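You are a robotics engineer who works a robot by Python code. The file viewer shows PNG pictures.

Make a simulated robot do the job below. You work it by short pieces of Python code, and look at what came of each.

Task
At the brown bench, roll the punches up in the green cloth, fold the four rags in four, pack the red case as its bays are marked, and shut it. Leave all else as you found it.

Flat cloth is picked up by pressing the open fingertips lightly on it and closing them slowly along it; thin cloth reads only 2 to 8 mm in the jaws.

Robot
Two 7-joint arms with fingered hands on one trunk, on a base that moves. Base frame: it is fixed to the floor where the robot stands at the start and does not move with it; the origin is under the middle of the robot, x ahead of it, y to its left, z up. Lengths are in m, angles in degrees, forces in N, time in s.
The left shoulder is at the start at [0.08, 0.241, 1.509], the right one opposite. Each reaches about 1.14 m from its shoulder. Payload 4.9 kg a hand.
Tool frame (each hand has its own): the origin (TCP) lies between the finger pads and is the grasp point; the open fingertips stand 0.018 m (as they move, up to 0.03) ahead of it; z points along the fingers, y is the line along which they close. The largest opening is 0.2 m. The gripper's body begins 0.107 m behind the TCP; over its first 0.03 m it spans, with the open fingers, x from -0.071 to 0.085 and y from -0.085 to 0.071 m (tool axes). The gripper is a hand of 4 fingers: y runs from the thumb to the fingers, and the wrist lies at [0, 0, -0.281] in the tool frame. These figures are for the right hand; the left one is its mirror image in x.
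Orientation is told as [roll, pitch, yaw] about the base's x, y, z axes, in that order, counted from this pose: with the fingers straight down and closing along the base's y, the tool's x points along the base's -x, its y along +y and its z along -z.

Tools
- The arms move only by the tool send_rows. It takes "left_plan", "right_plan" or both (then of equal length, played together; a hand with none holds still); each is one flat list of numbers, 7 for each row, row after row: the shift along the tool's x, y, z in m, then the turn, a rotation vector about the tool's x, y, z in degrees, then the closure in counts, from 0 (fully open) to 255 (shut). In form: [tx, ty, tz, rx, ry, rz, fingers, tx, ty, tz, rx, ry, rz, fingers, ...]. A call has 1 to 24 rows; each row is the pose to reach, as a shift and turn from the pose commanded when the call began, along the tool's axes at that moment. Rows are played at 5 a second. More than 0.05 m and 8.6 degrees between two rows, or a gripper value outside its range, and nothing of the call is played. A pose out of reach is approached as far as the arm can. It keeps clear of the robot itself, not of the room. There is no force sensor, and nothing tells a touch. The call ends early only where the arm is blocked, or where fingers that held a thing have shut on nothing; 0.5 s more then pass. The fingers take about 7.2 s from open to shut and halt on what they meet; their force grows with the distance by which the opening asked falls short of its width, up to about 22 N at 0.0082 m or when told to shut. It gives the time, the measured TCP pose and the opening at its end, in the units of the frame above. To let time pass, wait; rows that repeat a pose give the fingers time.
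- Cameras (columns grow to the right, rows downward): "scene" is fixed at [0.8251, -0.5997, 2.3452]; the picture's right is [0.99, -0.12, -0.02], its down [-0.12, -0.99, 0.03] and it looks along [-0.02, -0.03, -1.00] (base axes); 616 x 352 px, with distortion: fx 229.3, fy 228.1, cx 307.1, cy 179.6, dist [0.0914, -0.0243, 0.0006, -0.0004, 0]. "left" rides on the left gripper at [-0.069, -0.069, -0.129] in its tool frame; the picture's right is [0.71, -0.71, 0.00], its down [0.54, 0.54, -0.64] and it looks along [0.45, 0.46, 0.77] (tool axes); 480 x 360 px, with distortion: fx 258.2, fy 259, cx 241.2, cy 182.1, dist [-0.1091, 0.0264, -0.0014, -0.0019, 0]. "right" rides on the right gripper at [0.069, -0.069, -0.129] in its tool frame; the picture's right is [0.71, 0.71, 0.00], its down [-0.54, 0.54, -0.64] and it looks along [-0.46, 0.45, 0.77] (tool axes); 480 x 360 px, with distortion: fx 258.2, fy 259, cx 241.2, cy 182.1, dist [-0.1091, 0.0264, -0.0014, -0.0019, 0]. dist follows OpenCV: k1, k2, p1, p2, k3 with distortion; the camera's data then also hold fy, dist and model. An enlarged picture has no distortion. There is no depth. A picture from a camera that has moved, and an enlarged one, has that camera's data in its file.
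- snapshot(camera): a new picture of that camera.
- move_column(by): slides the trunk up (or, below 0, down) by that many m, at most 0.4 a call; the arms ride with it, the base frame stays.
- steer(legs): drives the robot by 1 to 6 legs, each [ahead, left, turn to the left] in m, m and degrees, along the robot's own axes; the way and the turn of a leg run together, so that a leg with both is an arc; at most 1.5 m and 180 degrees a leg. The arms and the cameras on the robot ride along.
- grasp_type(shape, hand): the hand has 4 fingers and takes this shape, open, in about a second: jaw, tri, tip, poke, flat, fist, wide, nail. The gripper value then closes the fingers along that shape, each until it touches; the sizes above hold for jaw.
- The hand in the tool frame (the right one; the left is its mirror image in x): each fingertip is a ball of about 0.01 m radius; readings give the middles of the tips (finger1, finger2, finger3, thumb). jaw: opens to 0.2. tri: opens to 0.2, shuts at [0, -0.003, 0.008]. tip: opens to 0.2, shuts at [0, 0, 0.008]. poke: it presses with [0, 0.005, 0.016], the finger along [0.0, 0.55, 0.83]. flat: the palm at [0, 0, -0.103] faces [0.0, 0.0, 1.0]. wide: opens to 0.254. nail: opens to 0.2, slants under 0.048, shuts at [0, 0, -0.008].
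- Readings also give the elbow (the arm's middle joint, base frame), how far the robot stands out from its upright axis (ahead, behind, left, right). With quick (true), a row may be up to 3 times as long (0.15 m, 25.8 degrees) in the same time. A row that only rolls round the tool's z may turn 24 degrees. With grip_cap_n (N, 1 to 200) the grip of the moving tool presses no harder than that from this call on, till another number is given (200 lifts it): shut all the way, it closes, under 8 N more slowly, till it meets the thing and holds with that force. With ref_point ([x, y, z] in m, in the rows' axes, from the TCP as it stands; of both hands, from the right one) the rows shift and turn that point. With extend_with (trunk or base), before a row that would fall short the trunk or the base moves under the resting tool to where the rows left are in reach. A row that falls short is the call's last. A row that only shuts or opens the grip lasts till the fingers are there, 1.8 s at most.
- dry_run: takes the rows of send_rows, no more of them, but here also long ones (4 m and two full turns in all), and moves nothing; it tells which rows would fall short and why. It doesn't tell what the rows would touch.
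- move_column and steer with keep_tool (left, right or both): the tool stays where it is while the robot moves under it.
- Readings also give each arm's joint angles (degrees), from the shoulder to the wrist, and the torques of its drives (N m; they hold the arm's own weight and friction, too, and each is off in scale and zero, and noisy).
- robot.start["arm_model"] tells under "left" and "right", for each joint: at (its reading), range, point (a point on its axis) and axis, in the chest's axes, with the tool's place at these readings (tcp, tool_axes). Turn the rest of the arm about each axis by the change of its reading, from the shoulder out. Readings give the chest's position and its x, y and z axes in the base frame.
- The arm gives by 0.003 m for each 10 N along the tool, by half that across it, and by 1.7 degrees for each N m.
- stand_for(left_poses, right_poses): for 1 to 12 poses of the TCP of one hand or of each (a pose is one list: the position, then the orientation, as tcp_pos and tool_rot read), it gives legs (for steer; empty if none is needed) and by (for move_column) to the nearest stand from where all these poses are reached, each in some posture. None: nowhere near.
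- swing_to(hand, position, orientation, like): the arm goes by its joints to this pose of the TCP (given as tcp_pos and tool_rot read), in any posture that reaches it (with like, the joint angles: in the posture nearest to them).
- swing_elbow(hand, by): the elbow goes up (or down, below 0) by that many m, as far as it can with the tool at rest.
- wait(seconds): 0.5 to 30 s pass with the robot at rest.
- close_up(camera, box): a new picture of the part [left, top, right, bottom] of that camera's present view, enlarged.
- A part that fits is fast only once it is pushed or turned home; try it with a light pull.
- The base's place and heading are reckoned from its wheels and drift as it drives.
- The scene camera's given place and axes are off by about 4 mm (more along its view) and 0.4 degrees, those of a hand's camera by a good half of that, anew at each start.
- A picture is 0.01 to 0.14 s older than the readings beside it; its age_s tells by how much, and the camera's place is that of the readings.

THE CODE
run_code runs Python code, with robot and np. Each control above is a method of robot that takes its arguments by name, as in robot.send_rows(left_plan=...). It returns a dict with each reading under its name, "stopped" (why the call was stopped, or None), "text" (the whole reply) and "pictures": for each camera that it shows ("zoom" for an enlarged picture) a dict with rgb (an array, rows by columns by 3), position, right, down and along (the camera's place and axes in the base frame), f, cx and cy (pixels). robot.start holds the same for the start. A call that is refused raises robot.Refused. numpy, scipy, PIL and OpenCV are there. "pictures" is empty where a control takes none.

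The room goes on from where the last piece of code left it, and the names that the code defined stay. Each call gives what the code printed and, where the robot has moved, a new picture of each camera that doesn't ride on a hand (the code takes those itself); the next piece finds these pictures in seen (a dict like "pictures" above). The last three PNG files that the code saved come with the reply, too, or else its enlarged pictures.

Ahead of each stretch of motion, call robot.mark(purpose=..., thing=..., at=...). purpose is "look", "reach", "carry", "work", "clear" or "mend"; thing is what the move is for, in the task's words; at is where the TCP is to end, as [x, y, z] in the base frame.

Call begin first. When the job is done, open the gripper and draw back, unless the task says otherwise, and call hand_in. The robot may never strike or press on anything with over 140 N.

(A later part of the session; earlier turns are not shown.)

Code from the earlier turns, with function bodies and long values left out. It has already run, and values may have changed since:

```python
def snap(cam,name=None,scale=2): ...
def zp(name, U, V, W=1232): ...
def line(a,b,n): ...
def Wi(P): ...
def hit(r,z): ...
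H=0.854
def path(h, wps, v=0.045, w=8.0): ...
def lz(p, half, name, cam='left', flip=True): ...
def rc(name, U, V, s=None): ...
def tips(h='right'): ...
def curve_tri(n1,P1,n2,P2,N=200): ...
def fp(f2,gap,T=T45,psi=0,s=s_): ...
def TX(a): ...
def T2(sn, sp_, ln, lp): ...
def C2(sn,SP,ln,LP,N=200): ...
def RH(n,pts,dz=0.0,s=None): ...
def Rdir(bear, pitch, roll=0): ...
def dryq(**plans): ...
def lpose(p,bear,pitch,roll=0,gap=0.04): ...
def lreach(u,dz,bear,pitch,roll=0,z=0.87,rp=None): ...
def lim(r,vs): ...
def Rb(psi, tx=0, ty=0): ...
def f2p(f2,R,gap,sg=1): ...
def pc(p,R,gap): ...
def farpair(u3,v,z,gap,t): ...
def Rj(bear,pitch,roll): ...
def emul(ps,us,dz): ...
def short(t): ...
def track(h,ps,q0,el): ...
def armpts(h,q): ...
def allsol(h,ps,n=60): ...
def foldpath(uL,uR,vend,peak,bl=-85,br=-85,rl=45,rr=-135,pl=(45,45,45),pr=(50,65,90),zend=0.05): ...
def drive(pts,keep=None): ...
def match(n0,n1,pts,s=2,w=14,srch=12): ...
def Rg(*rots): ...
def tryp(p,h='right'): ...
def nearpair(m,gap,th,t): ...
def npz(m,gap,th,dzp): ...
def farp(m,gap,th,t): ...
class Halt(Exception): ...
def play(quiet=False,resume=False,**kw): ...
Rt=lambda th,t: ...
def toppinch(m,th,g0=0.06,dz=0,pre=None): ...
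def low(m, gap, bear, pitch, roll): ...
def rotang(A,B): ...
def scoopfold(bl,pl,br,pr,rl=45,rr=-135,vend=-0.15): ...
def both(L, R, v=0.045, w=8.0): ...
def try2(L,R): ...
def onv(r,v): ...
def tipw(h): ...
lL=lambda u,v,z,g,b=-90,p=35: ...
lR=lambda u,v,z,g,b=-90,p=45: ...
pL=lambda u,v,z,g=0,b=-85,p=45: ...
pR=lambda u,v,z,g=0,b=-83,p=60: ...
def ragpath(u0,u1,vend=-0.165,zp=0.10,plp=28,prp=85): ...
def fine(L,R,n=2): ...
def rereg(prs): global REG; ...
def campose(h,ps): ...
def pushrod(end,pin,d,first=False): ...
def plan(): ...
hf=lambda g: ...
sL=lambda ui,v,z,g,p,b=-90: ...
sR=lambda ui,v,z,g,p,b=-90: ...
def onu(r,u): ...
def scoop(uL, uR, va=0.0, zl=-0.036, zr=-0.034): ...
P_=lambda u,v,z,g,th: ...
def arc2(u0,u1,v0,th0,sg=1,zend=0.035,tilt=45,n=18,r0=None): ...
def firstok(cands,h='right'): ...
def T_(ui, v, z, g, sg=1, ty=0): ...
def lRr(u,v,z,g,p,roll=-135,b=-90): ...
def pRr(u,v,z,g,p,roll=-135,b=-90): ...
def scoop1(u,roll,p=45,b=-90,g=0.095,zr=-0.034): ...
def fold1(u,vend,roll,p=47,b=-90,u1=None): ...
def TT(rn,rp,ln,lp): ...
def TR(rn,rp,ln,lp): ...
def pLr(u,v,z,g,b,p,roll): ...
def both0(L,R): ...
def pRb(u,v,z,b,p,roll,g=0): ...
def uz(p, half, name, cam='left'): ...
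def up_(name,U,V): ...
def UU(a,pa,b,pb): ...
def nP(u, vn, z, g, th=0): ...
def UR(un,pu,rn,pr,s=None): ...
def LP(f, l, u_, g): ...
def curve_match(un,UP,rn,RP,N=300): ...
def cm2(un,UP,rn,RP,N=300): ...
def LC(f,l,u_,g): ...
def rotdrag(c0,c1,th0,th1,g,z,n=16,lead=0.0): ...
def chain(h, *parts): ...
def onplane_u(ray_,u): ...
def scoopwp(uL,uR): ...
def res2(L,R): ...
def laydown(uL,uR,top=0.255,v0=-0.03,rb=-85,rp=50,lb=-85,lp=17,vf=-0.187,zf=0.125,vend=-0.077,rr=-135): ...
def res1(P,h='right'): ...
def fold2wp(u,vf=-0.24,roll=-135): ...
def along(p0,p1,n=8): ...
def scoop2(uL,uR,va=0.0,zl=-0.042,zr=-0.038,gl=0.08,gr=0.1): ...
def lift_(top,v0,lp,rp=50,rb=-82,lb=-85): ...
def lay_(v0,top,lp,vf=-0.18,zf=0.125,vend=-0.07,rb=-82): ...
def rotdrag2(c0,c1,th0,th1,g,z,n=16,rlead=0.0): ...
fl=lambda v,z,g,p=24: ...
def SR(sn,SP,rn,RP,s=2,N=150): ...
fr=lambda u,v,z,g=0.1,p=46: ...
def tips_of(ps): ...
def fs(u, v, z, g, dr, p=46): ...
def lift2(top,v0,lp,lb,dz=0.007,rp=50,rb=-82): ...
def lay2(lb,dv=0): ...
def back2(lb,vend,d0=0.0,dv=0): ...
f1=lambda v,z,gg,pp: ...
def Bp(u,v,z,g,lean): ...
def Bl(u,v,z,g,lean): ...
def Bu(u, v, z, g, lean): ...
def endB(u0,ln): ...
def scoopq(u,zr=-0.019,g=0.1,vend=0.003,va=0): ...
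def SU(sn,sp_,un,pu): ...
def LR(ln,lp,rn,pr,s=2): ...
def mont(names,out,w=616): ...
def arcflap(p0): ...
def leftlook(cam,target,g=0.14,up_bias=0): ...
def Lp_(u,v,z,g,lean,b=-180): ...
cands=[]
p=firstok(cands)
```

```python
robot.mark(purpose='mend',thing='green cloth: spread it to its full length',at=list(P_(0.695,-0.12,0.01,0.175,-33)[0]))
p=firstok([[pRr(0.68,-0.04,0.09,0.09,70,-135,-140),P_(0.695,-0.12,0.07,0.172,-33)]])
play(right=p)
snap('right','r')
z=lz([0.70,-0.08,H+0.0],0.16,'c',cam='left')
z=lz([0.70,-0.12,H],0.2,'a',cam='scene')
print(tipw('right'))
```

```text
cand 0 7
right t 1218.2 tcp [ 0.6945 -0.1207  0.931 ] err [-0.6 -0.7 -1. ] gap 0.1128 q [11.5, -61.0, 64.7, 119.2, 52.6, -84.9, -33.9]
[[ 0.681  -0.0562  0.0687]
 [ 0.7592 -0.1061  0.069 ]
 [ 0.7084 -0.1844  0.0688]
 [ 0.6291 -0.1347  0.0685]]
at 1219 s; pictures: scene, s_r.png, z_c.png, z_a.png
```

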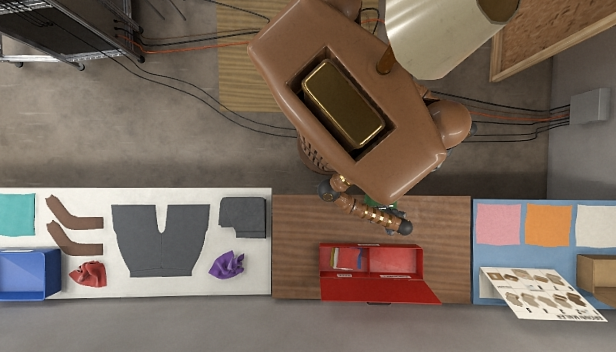

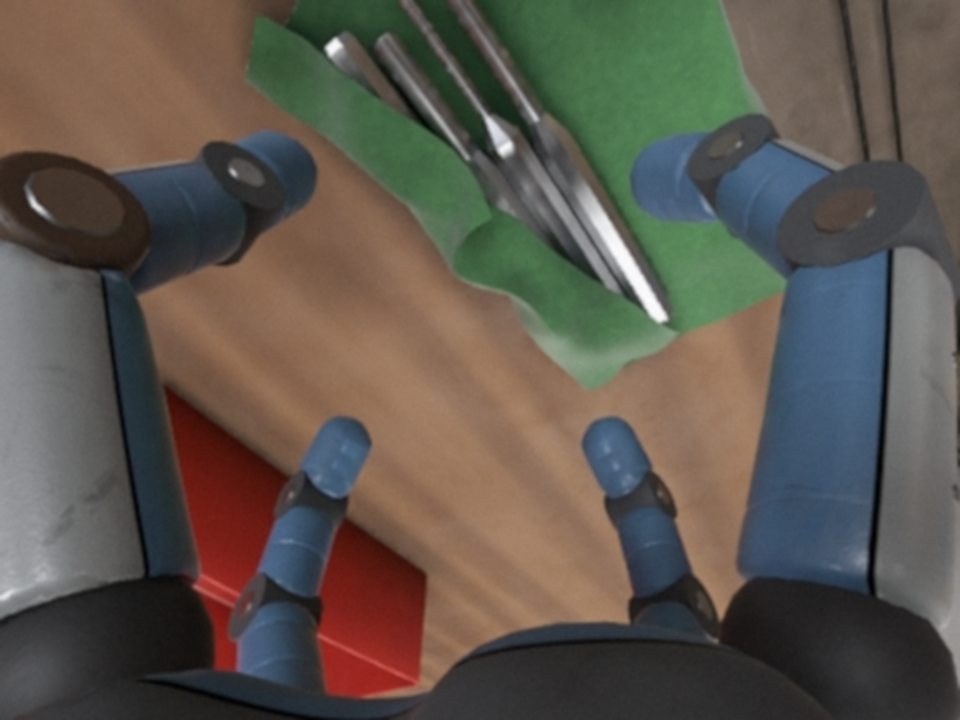

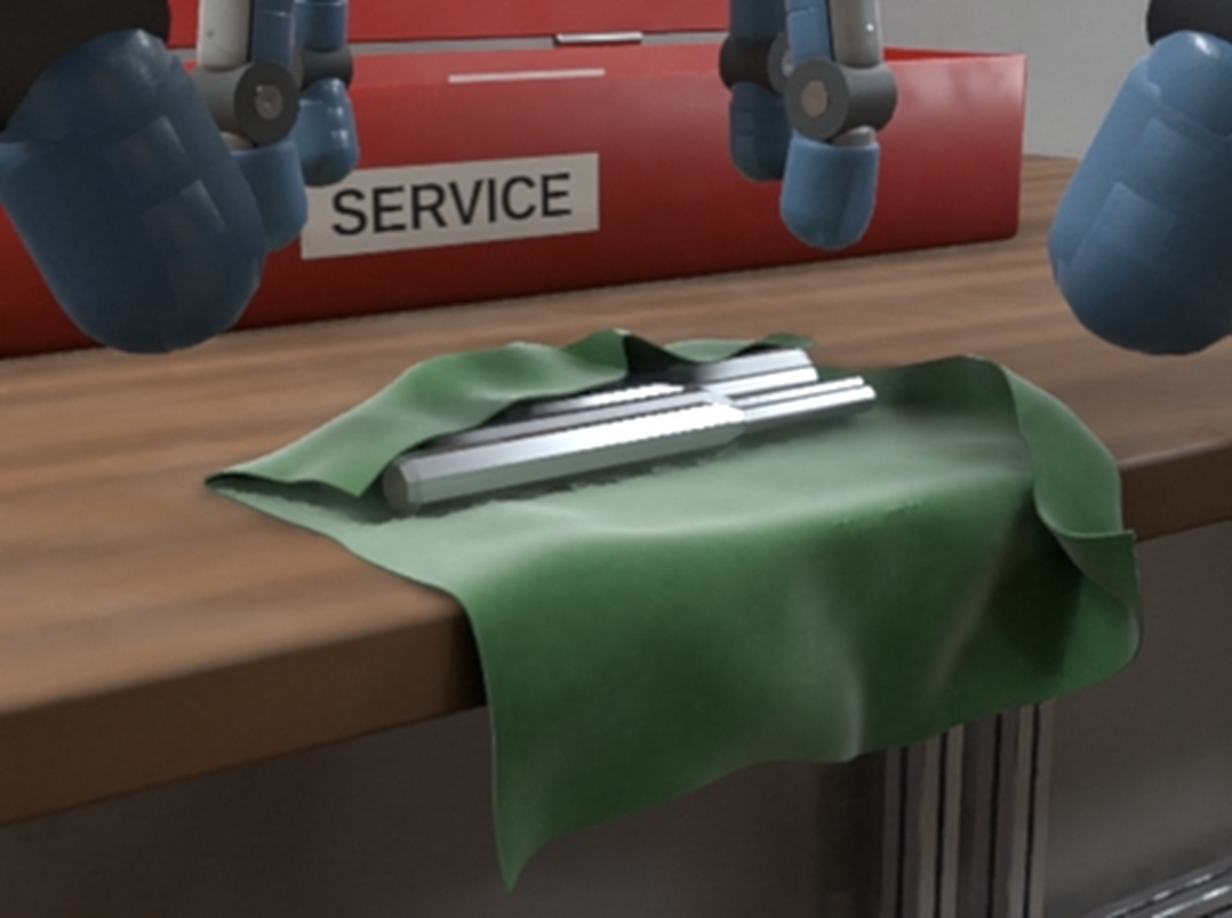

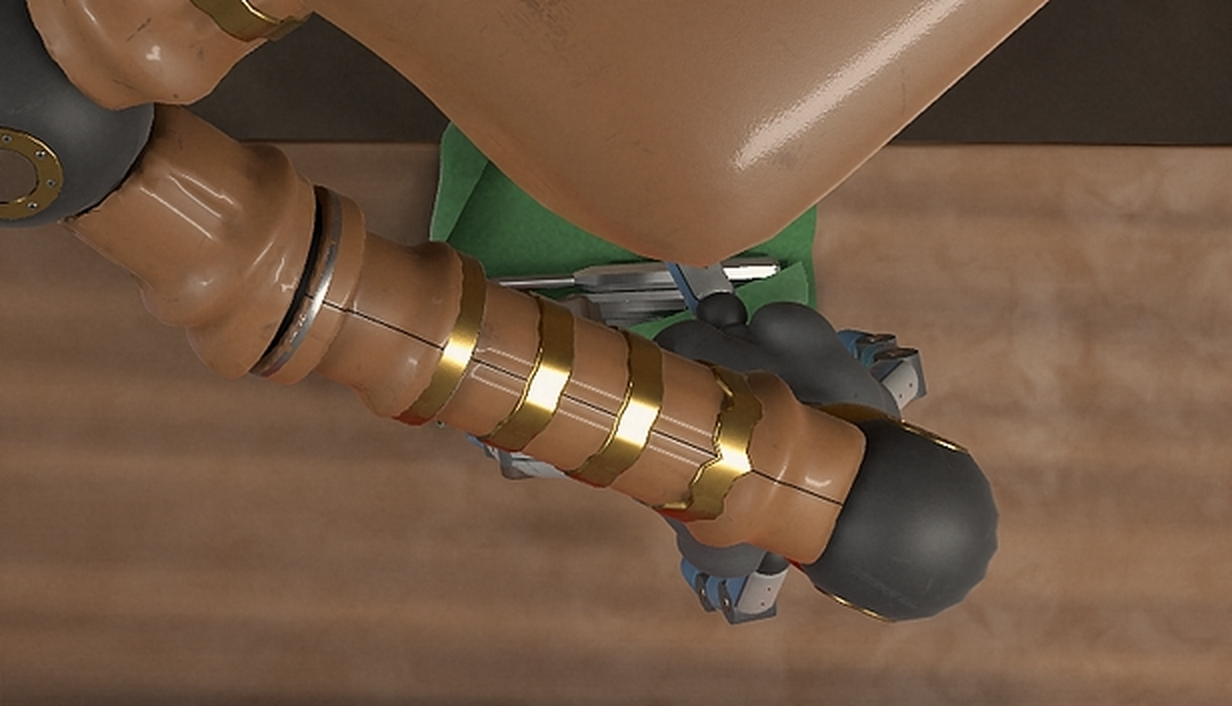

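```python
o=RH('r',[(248,80,0.01),(260,18,0.012),(288,20,0.002),(335,45,0.008),(385,42,0.008),(595,388,0.004),(635,360,0.006),(680,335,0.005),(660,318,0.008),(456,270,0.012),(492,213,0.022),(330,140,0.008),(530,325,0.012)],0,2)
snap('right','r')
```

```text
(248, 80, 0.01) [ 0.5955 -0.154 ]
(260, 18, 0.012) [ 0.5848 -0.1356]
(288, 20, 0.002) [ 0.5894 -0.1316]
(335, 45, 0.008) [ 0.6048 -0.1218]
(385, 42, 0.008) [ 0.6137 -0.1071]
(595, 388, 0.004) [ 0.7984 -0.1165]
(635, 360, 0.006) [ 0.7903 -0.0908]
(680, 335, 0.005) [ 0.7886 -0.0659]
(660, 318, 0.008) [ 0.7712 -0.0708]
(456, 270, 0.012) [ 0.6972 -0.1355]
(492, 213, 0.022) [ 0.6802 -0.1068]
(330, 140, 0.008) [ 0.6277 -0.1449]
(530, 325, 0.012) [ 0.739  -0.1232]
at 1219 s; pictures: s_r.png
```

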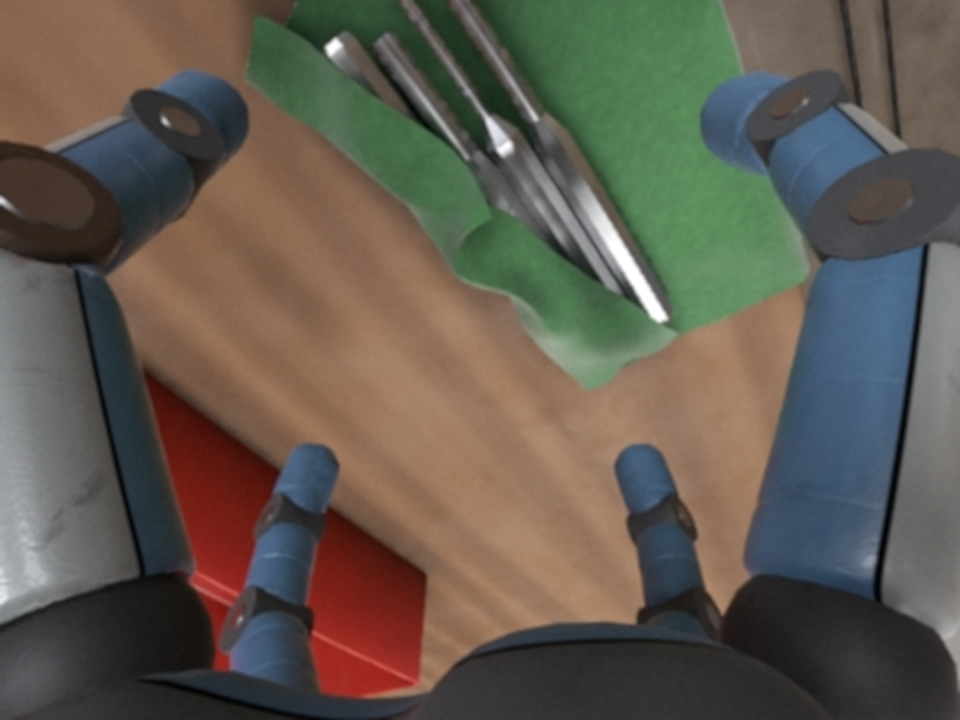

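```python
cx_,cy_=0.694,-0.122;t0=-33.3
p=path('right',[(P_(cx_,cy_,0.025,0.169,t0),2),(P_(cx_,cy_,0.007,0.169,t0),4),(P_(cx_+0.004,cy_-0.012,0.007,0.2,t0),10)])
if tryp(p):play(right=p,resume=True,grip_cap_n=20)
print(tipw('right'))
snap('right','r')
z=lz([0.70,-0.08,H+0.0],0.16,'c',cam='left')
```

```text
right t 1222.6 tcp [ 0.6977 -0.1342  0.8682] err [-0.3 -0.2 -0.8] gap 0.1995 q [13.3, -51.7, 64.9, 110.8, 45.4, -84.9, -41.0]
[[ 0.6755 -0.0269  0.006 ]
 [ 0.8083 -0.1105  0.0067]
 [ 0.7207 -0.2423  0.0056]
 [ 0.5905 -0.1561  0.0071]]
at 1223 s; pictures: scene, s_r.png, z_c.png
```

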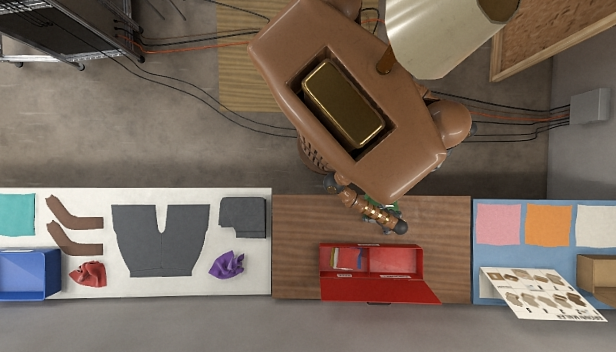

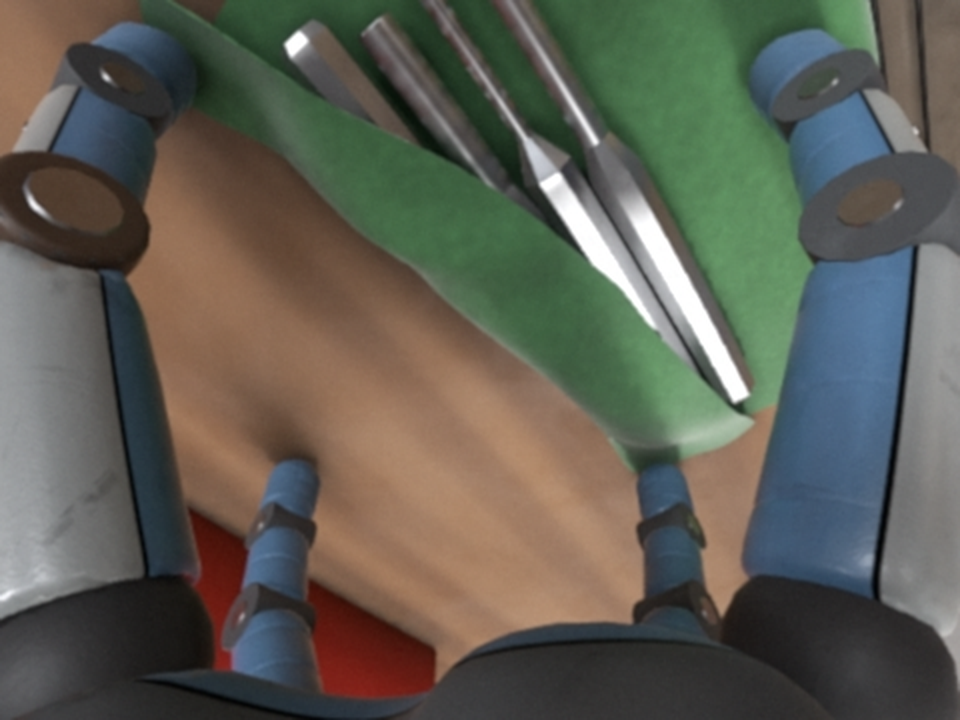

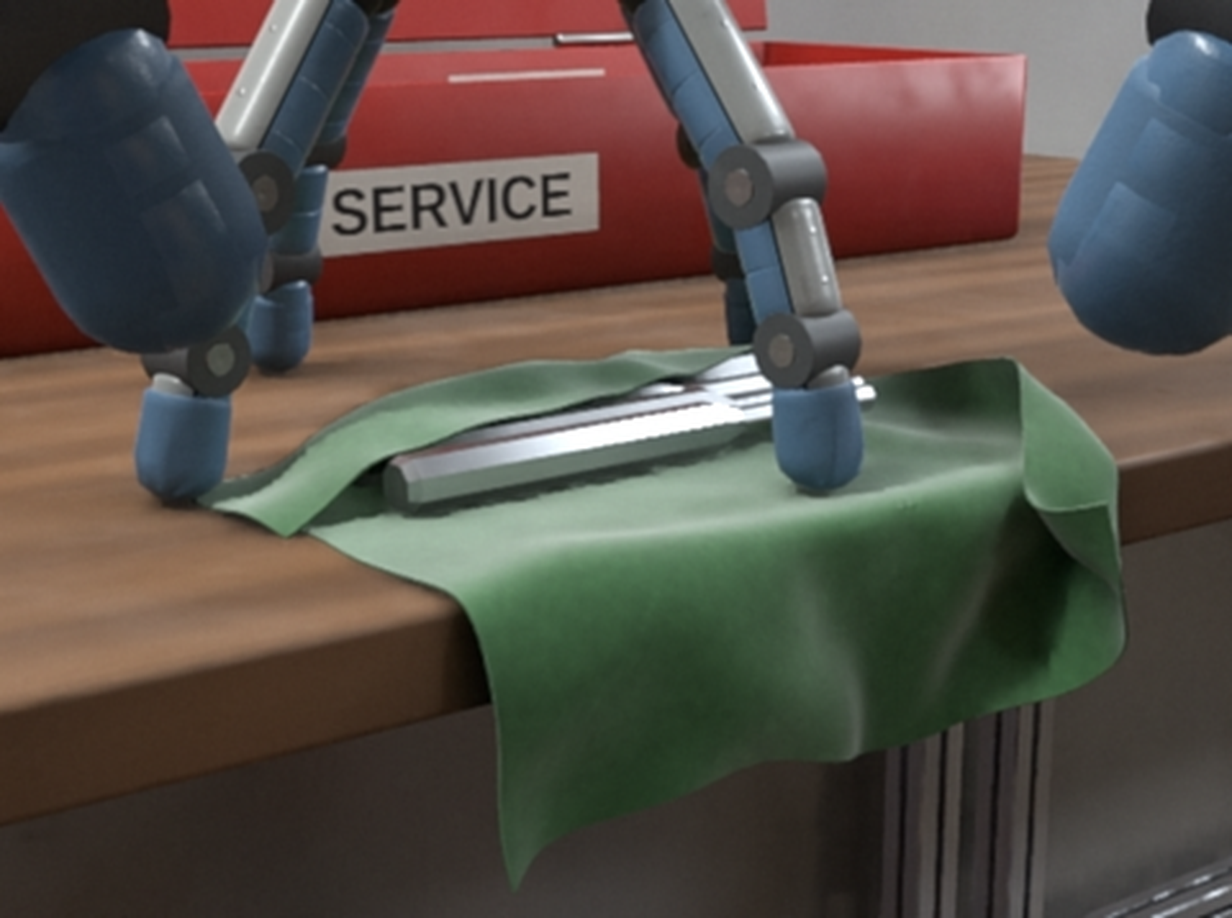

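```python
cx_,cy_=0.690,-0.109;t0=-39
p=path('right',[(P_(0.697,-0.132,0.028,0.2,-34),2),(P_(cx_,cy_,0.026,0.178,t0),5),(P_(cx_,cy_,0.003,0.178,t0),5),(P_(cx_+0.004,cy_-0.012,0.0025,0.2,t0),8)])
if tryp(p):play(right=p,resume=True,grip_cap_n=20)
print(tipw('right'))
snap('right','r')
z=lz([0.70,-0.08,H+0.0],0.16,'c',cam='left')
```

```text
right t 1227.1 tcp [ 0.6935 -0.1211  0.8671] err [-0.5 -0.1  2.6] gap 0.2001 q [14.3, -53.4, 62.4, 112.4, 45.9, -83.1, -33.7]
[[ 0.6819 -0.0093  0.0056]
 [ 0.8049 -0.1102  0.005 ]
 [ 0.7052 -0.2318  0.0049]
 [ 0.5818 -0.1332  0.0051]]
at 1228 s; pictures: scene, s_r.png, z_c.png
```

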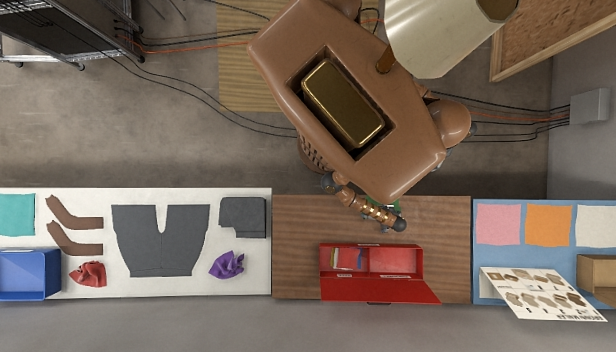

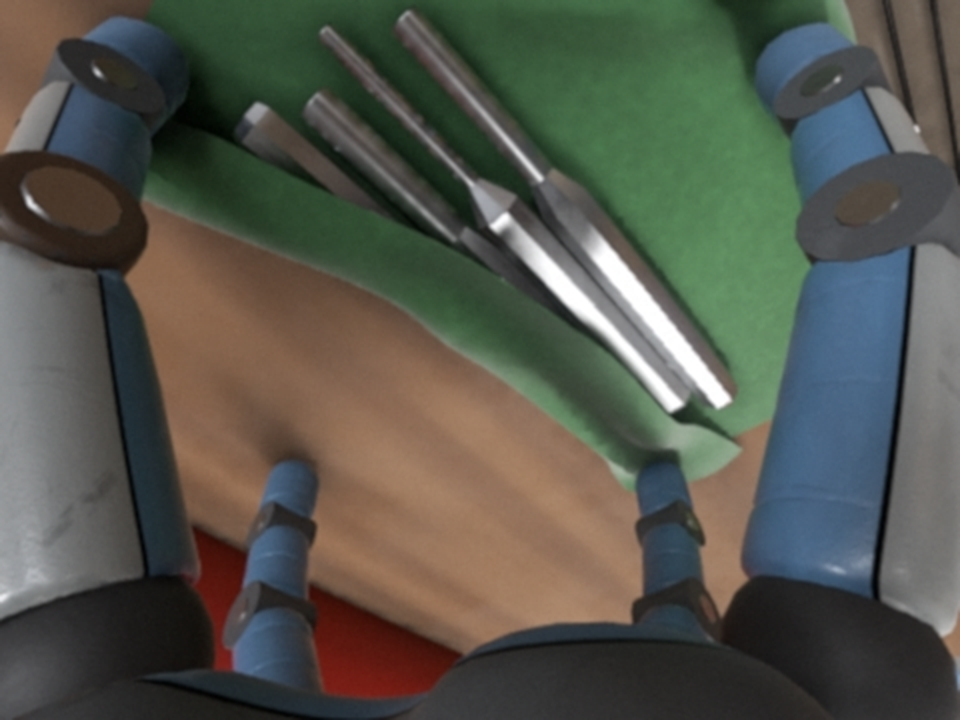

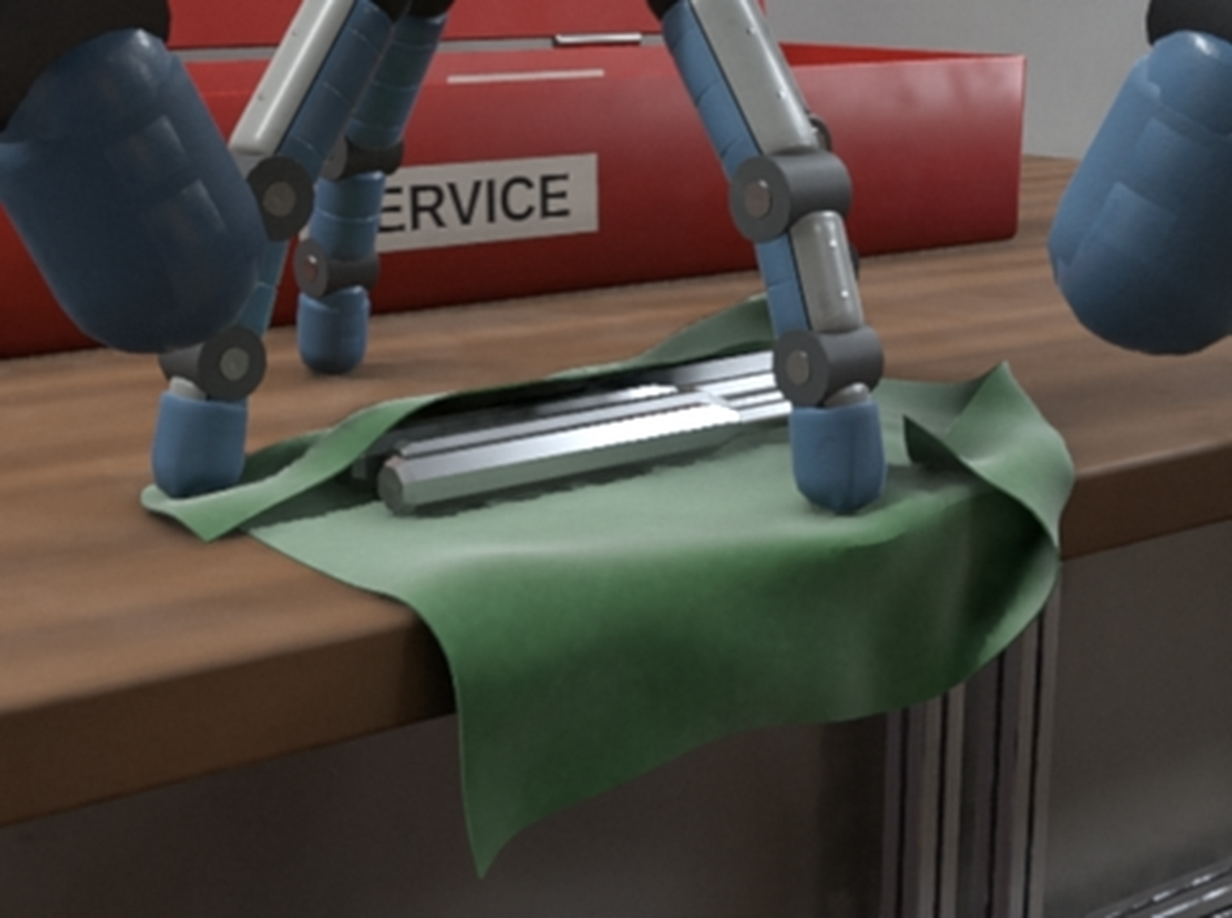

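```python
d=rotdrag2((0.694,-0.121),(0.728,-0.140),-39,-43,0.2,0.0025,n=8)
p=d+line(d[-1],P_(0.728,-0.140,0.035,0.2,-43),3)
if tryp(p):play(right=p,resume=True,grip_cap_n=20)
snap('right','r')
z=lz([0.72,-0.09,H+0.0],0.17,'c',cam='left')
z=lz([0.70,-0.12,H],0.2,'a',cam='scene')
```

```text
right t 1230.2 tcp [ 0.7279 -0.1404  0.8959] err [-0.1 -0.4 -1.1] gap 0.1998 q [9.1, -52.0, 68.4, 112.4, 47.2, -87.8, -28.2]
at 1230 s; pictures: scene, s_r.png, z_c.png, z_a.png
```

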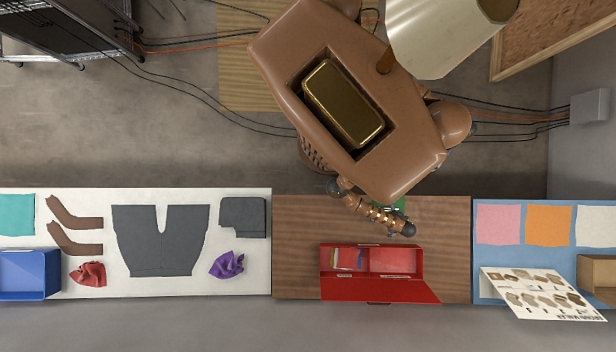

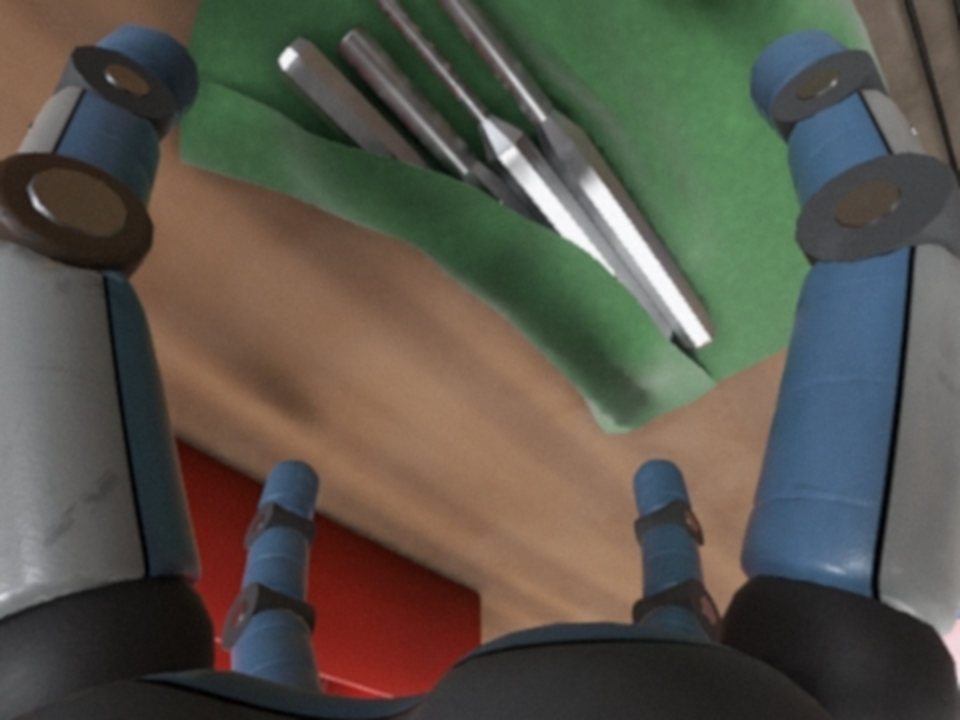

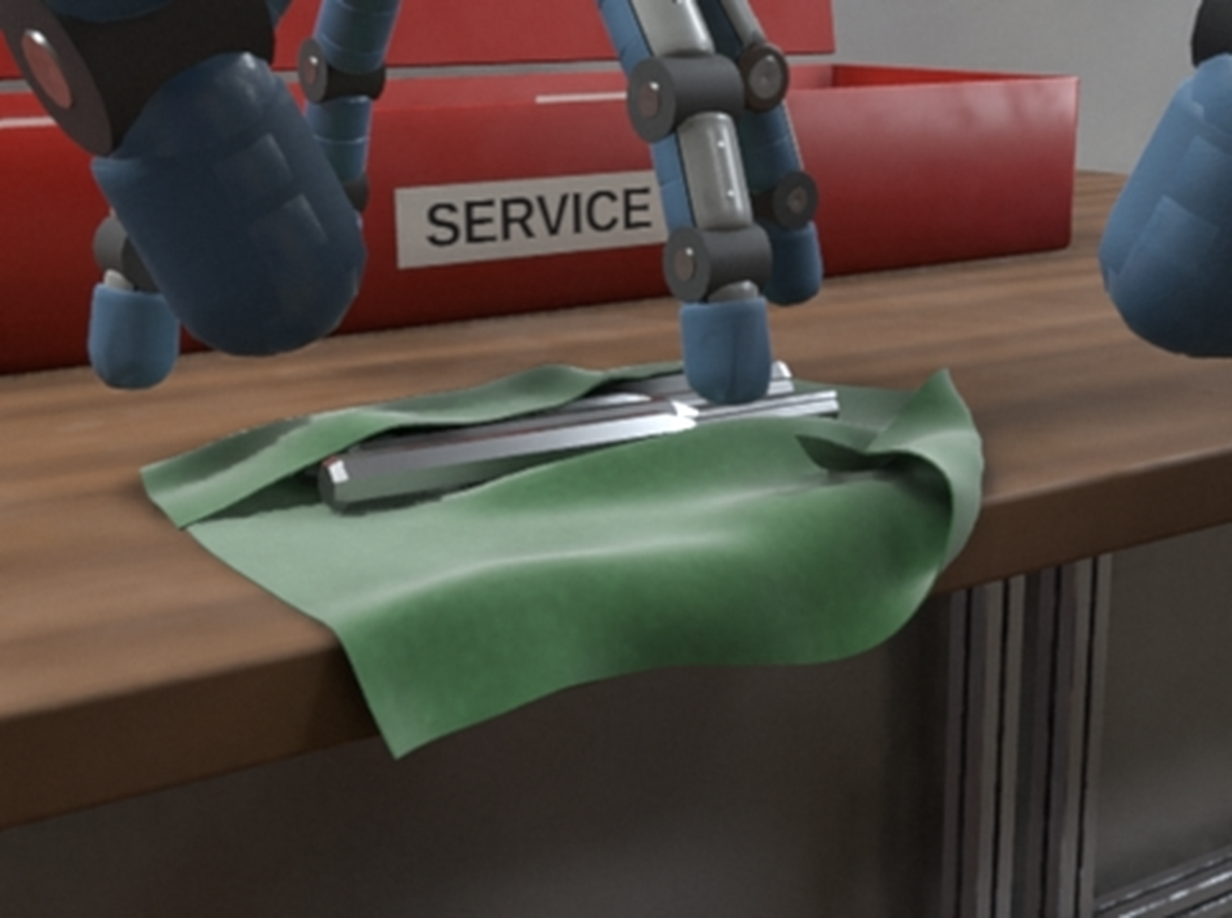

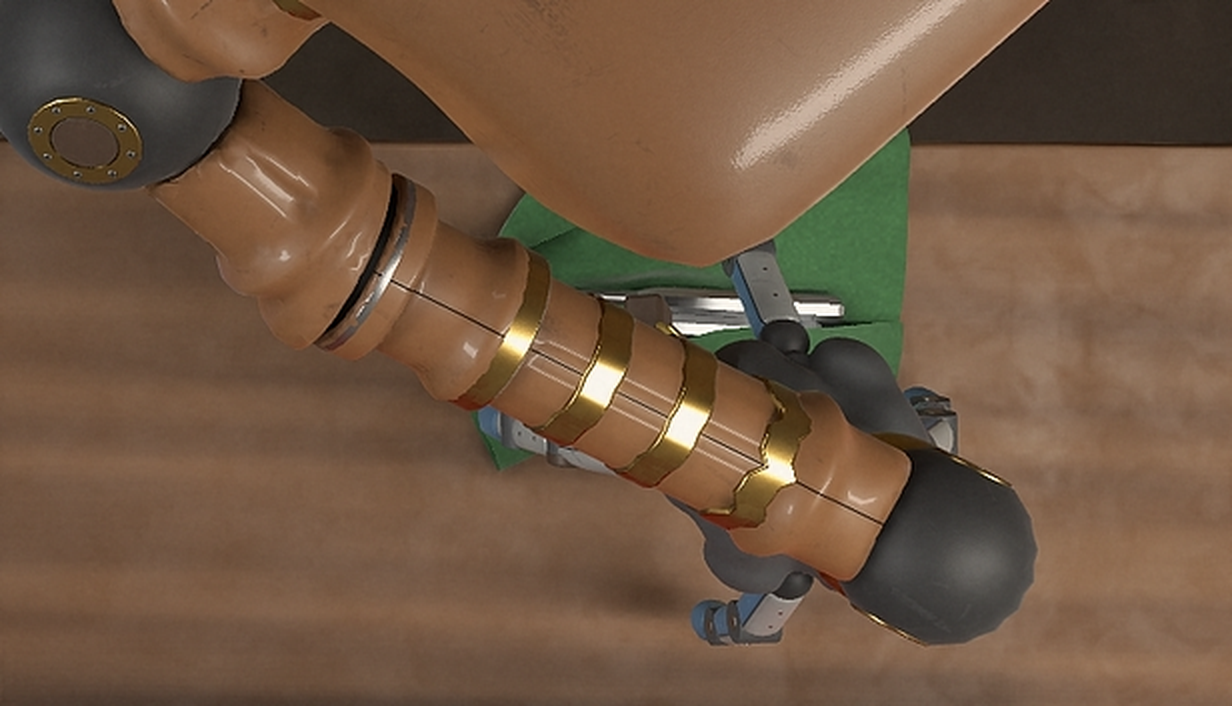

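```python
print('rods');o=RH('r',[(290,55,0.008),(352,42,0.008),(385,2,0.008),(703,340,0.008),(548,120,0.008),(488,120,0.008),(468,168,0.008),(420,160,0.008)],0,2)
print('far fold');o=RH('r',[(180,160,0.008),(295,198,0.008),(415,247,0.008),(510,320,0.008),(580,395,0.008),(610,432,0.006)],0,2)
print('inner edge');o=RH('r',[(200,80,0.003),(310,132,0.006),(400,160,0.016),(480,185,0.018),(560,235,0.018),(630,290,0.018),(715,383,0.004)],0,2)
print('near');
for q in [(400,757,-0.03),(330,625,0.001),(798,435,0.004),(945,370,0.025)]:print(q,Wi(hit(zp('c',q[0],q[1]),H+q[2])).round(4))
```

```text
rods
(290, 55, 0.008) [ 0.6353 -0.1274]
(352, 42, 0.008) [ 0.6456 -0.1123]
(385, 2, 0.008) [ 0.6456 -0.0983]
(703, 340, 0.008) [ 0.8068 -0.0917]
(548, 120, 0.008) [ 0.6992 -0.0861]
(488, 120, 0.008) [ 0.687  -0.0993]
(468, 168, 0.008) [ 0.6934 -0.1138]
(420, 160, 0.008) [ 0.6813 -0.1229]
far fold
(180, 160, 0.008) [ 0.6273 -0.1778]
(295, 198, 0.008) [ 0.6612 -0.1617]
(415, 247, 0.008) [ 0.7006 -0.1463]
(510, 320, 0.008) [ 0.7462 -0.1425]
(580, 395, 0.008) [ 0.7968 -0.1462]
(610, 432, 0.006) [ 0.8279 -0.1509]
inner edge
(200, 80, 0.003) [ 0.619  -0.1542]
(310, 132, 0.006) [ 0.6521 -0.1416]
(400, 160, 0.016) [ 0.676  -0.1247]
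(480, 185, 0.018) [ 0.6973 -0.1122]
(560, 235, 0.018) [ 0.7267 -0.1046]
(630, 290, 0.018) [ 0.7596 -0.0993]
(715, 383, 0.004) [ 0.8364 -0.0994]
near
(400, 757, -0.03) [0.8356 0.0041 0.824 ]
(330, 625, 0.001) [ 0.8479 -0.0002  0.855 ]
(798, 435, 0.004) [ 0.6733 -0.066   0.858 ]
(945, 370, 0.025) [ 0.6472 -0.0336  0.879 ]
at 1230 s; pictures: none, as the robot has not moved
```

```python
robot.mark(purpose='work',thing='green cloth: inner flap tightly over the punches',at=list(farp([0.708,-0.10,H+0.021],0.15,3,10)[0]))
F=lambda v,z,th,u=0.708,g=0.15:farp([u,v,H+z],g,th,10)
p=path('right',[F(-0.155,0.045,-15,g=0.165),(F(-0.151,0.03,11),4),(F(-0.150,0.008,11),4),(F(-0.139,0.008,5),4),(F(-0.132,0.0155,4),3),(F(-0.124,0.0205,3),3),(F(-0.114,0.0205,2),3)])
if tryp(p):play(right=p,resume=True,grip_cap_n=20)
print(tipw('right'))
snap('right','r')
z=lz([0.72,-0.09,H+0.0],0.17,'c',cam='left')
```

```text
right t 1236.1 tcp [ 0.7055 -0.0577  0.8926] err [-0.6 -1.1 -0.2] gap 0.1497 q [15.0, -52.1, 63.1, 116.6, 53.4, -92.1, -72.9]
[[ 0.6437  0.      0.0404]
 [ 0.7625  0.0043  0.0405]
 [ 0.7676 -0.1132  0.02  ]
 [ 0.6477 -0.1179  0.0209]]
at 1236 s; pictures: scene, s_r.png, z_c.png
```

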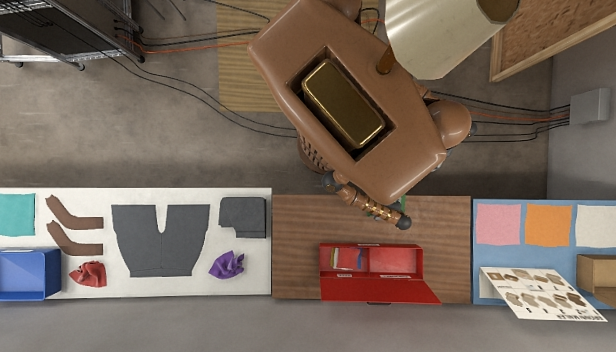

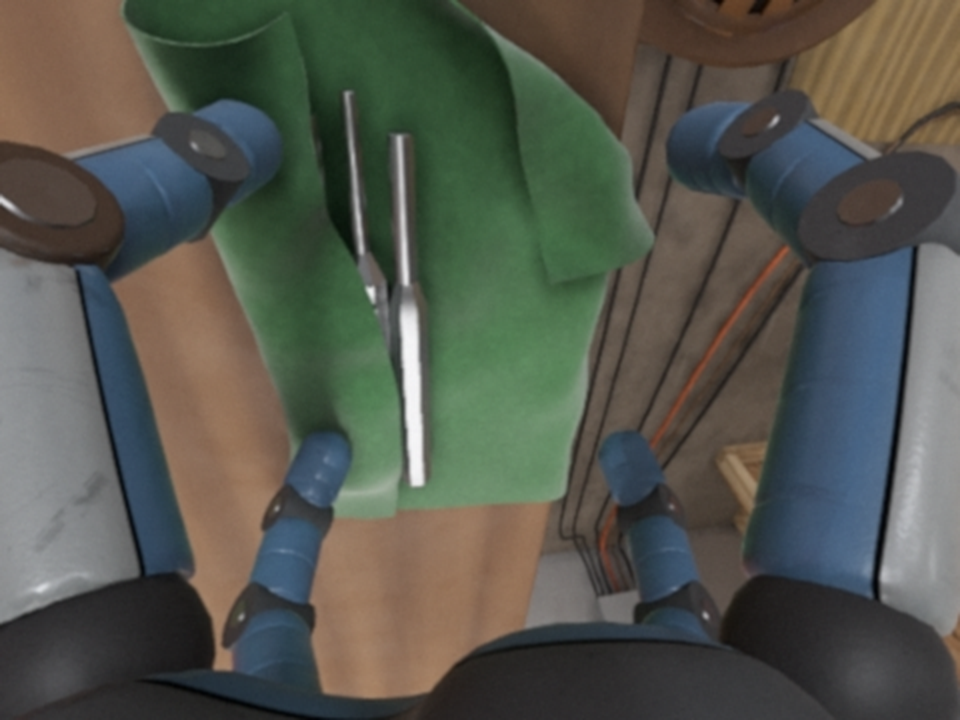

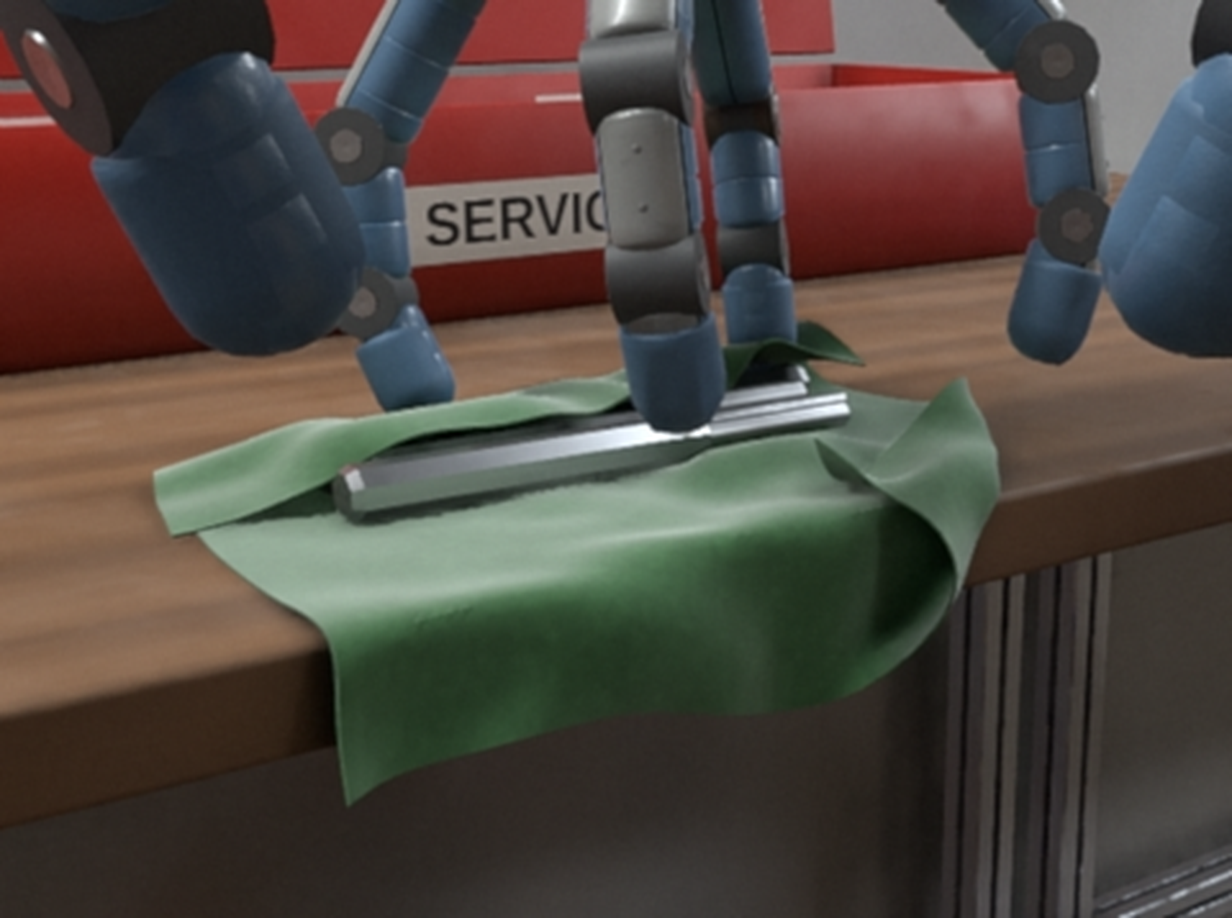

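```python
print('rods');o=RH('r',[(349,92,0.008),(401,135,0.008),(417,485,0.008),(408,290,0.008)],0,2)
print('far fold');o=RH('r',[(125,15,0.015),(220,250,0.01),(262,350,0.01),(290,440,0.01)],0,2)
print('inner edge');o=RH('r',[(290,15,0.02),(327,210,0.016),(385,345,0.018),(402,440,0.015),(396,515,0.003)],0,2)
p=path('right',[(F(-0.112,0.0188,2),1),(F(-0.096,0.0185,0),6)])
if tryp(p):play(right=p,resume=True,grip_cap_n=20)
print(tipw('right'))
snap('right','r')
z=lz([0.72,-0.09,H+0.0],0.17,'c',cam='left')
```

```text
rods
(349, 92, 0.008) [ 0.6379 -0.0916]
(401, 135, 0.008) [ 0.65   -0.0779]
(417, 485, 0.008) [ 0.8117 -0.0805]
(408, 290, 0.008) [ 0.7025 -0.0785]
far fold
(125, 15, 0.015) [ 0.6176 -0.1416]
(220, 250, 0.01) [ 0.6821 -0.1366]
(262, 350, 0.01) [ 0.7221 -0.1325]
(290, 440, 0.01) [ 0.7699 -0.1321]
inner edge
(290, 15, 0.02) [ 0.6182 -0.1028]
(327, 210, 0.016) [ 0.6686 -0.1011]
(385, 345, 0.018) [ 0.7182 -0.0881]
(402, 440, 0.015) [ 0.771  -0.0854]
(396, 515, 0.003) [ 0.8418 -0.0928]
right t 1237.9 tcp [ 0.7079 -0.0406  0.8919] err [-0.3 -2.   1.1] gap 0.1497 q [15.0, -54.3, 59.9, 118.9, 53.3, -89.4, -67.5]
[[ 0.6484  0.0194  0.0393]
 [ 0.7672  0.0192  0.0391]
 [ 0.7664 -0.0979  0.0201]
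 [ 0.6478 -0.0988  0.0209]]
at 1238 s; pictures: scene, s_r.png, z_c.png
```

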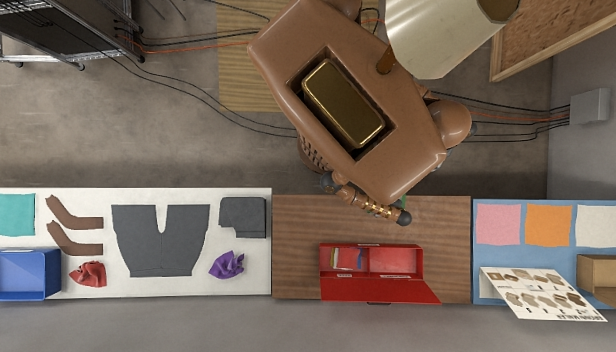

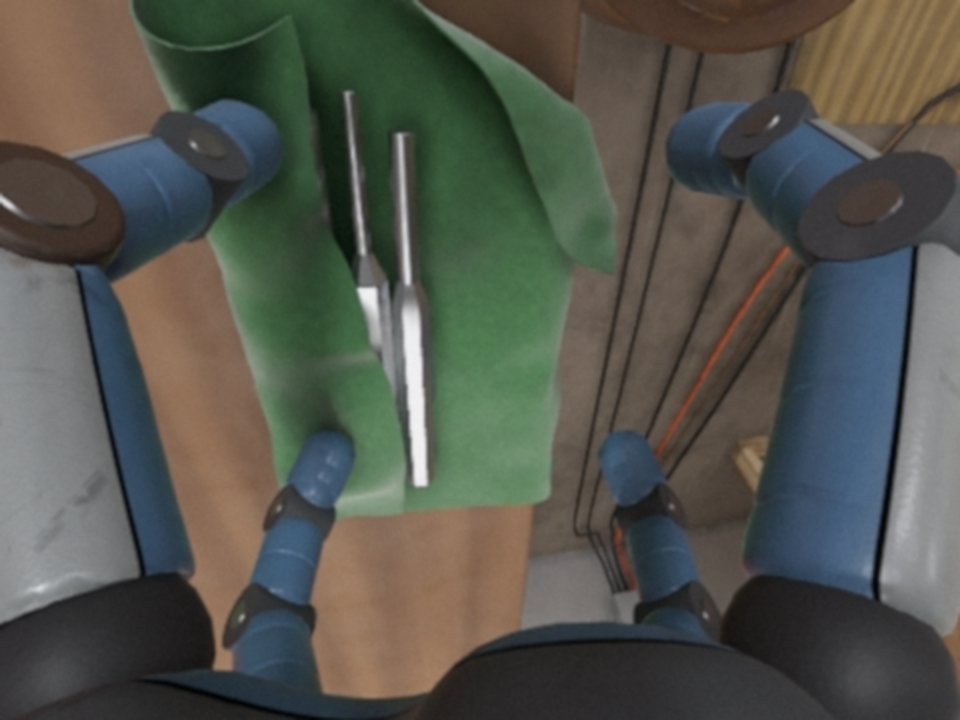

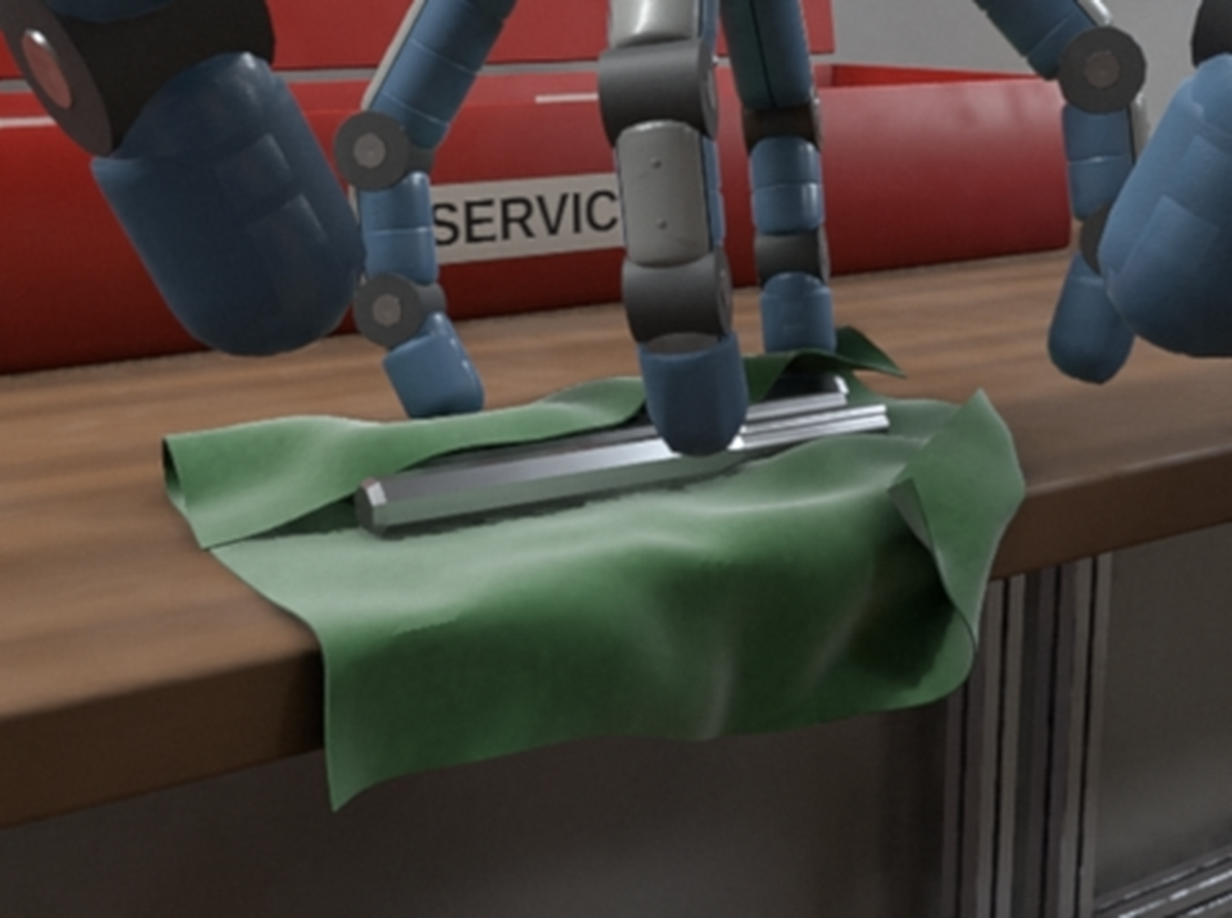

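```python
p=path('right',[(F(-0.125,0.0183,0,u=0.713),8),(F(-0.124,0.0202,0,u=0.713),2),(F(-0.104,0.0201,0,u=0.713),6)])
if tryp(p):play(right=p,resume=True,grip_cap_n=20)
print(tipw('right'))
snap('right','r')
z=lz([0.72,-0.09,H+0.0],0.17,'c',cam='left')
```

```text
right t 1241.7 tcp [ 0.7128 -0.0476  0.8917] err [-0.3 -1.  -0.7] gap 0.1494 q [13.8, -54.1, 61.1, 117.6, 54.4, -89.5, -68.0]
[[ 0.6532  0.0124  0.0395]
 [ 0.772   0.0123  0.0398]
 [ 0.7731 -0.1054  0.019 ]
 [ 0.6528 -0.1056  0.0198]]
at 1242 s; pictures: scene, s_r.png, z_c.png
```

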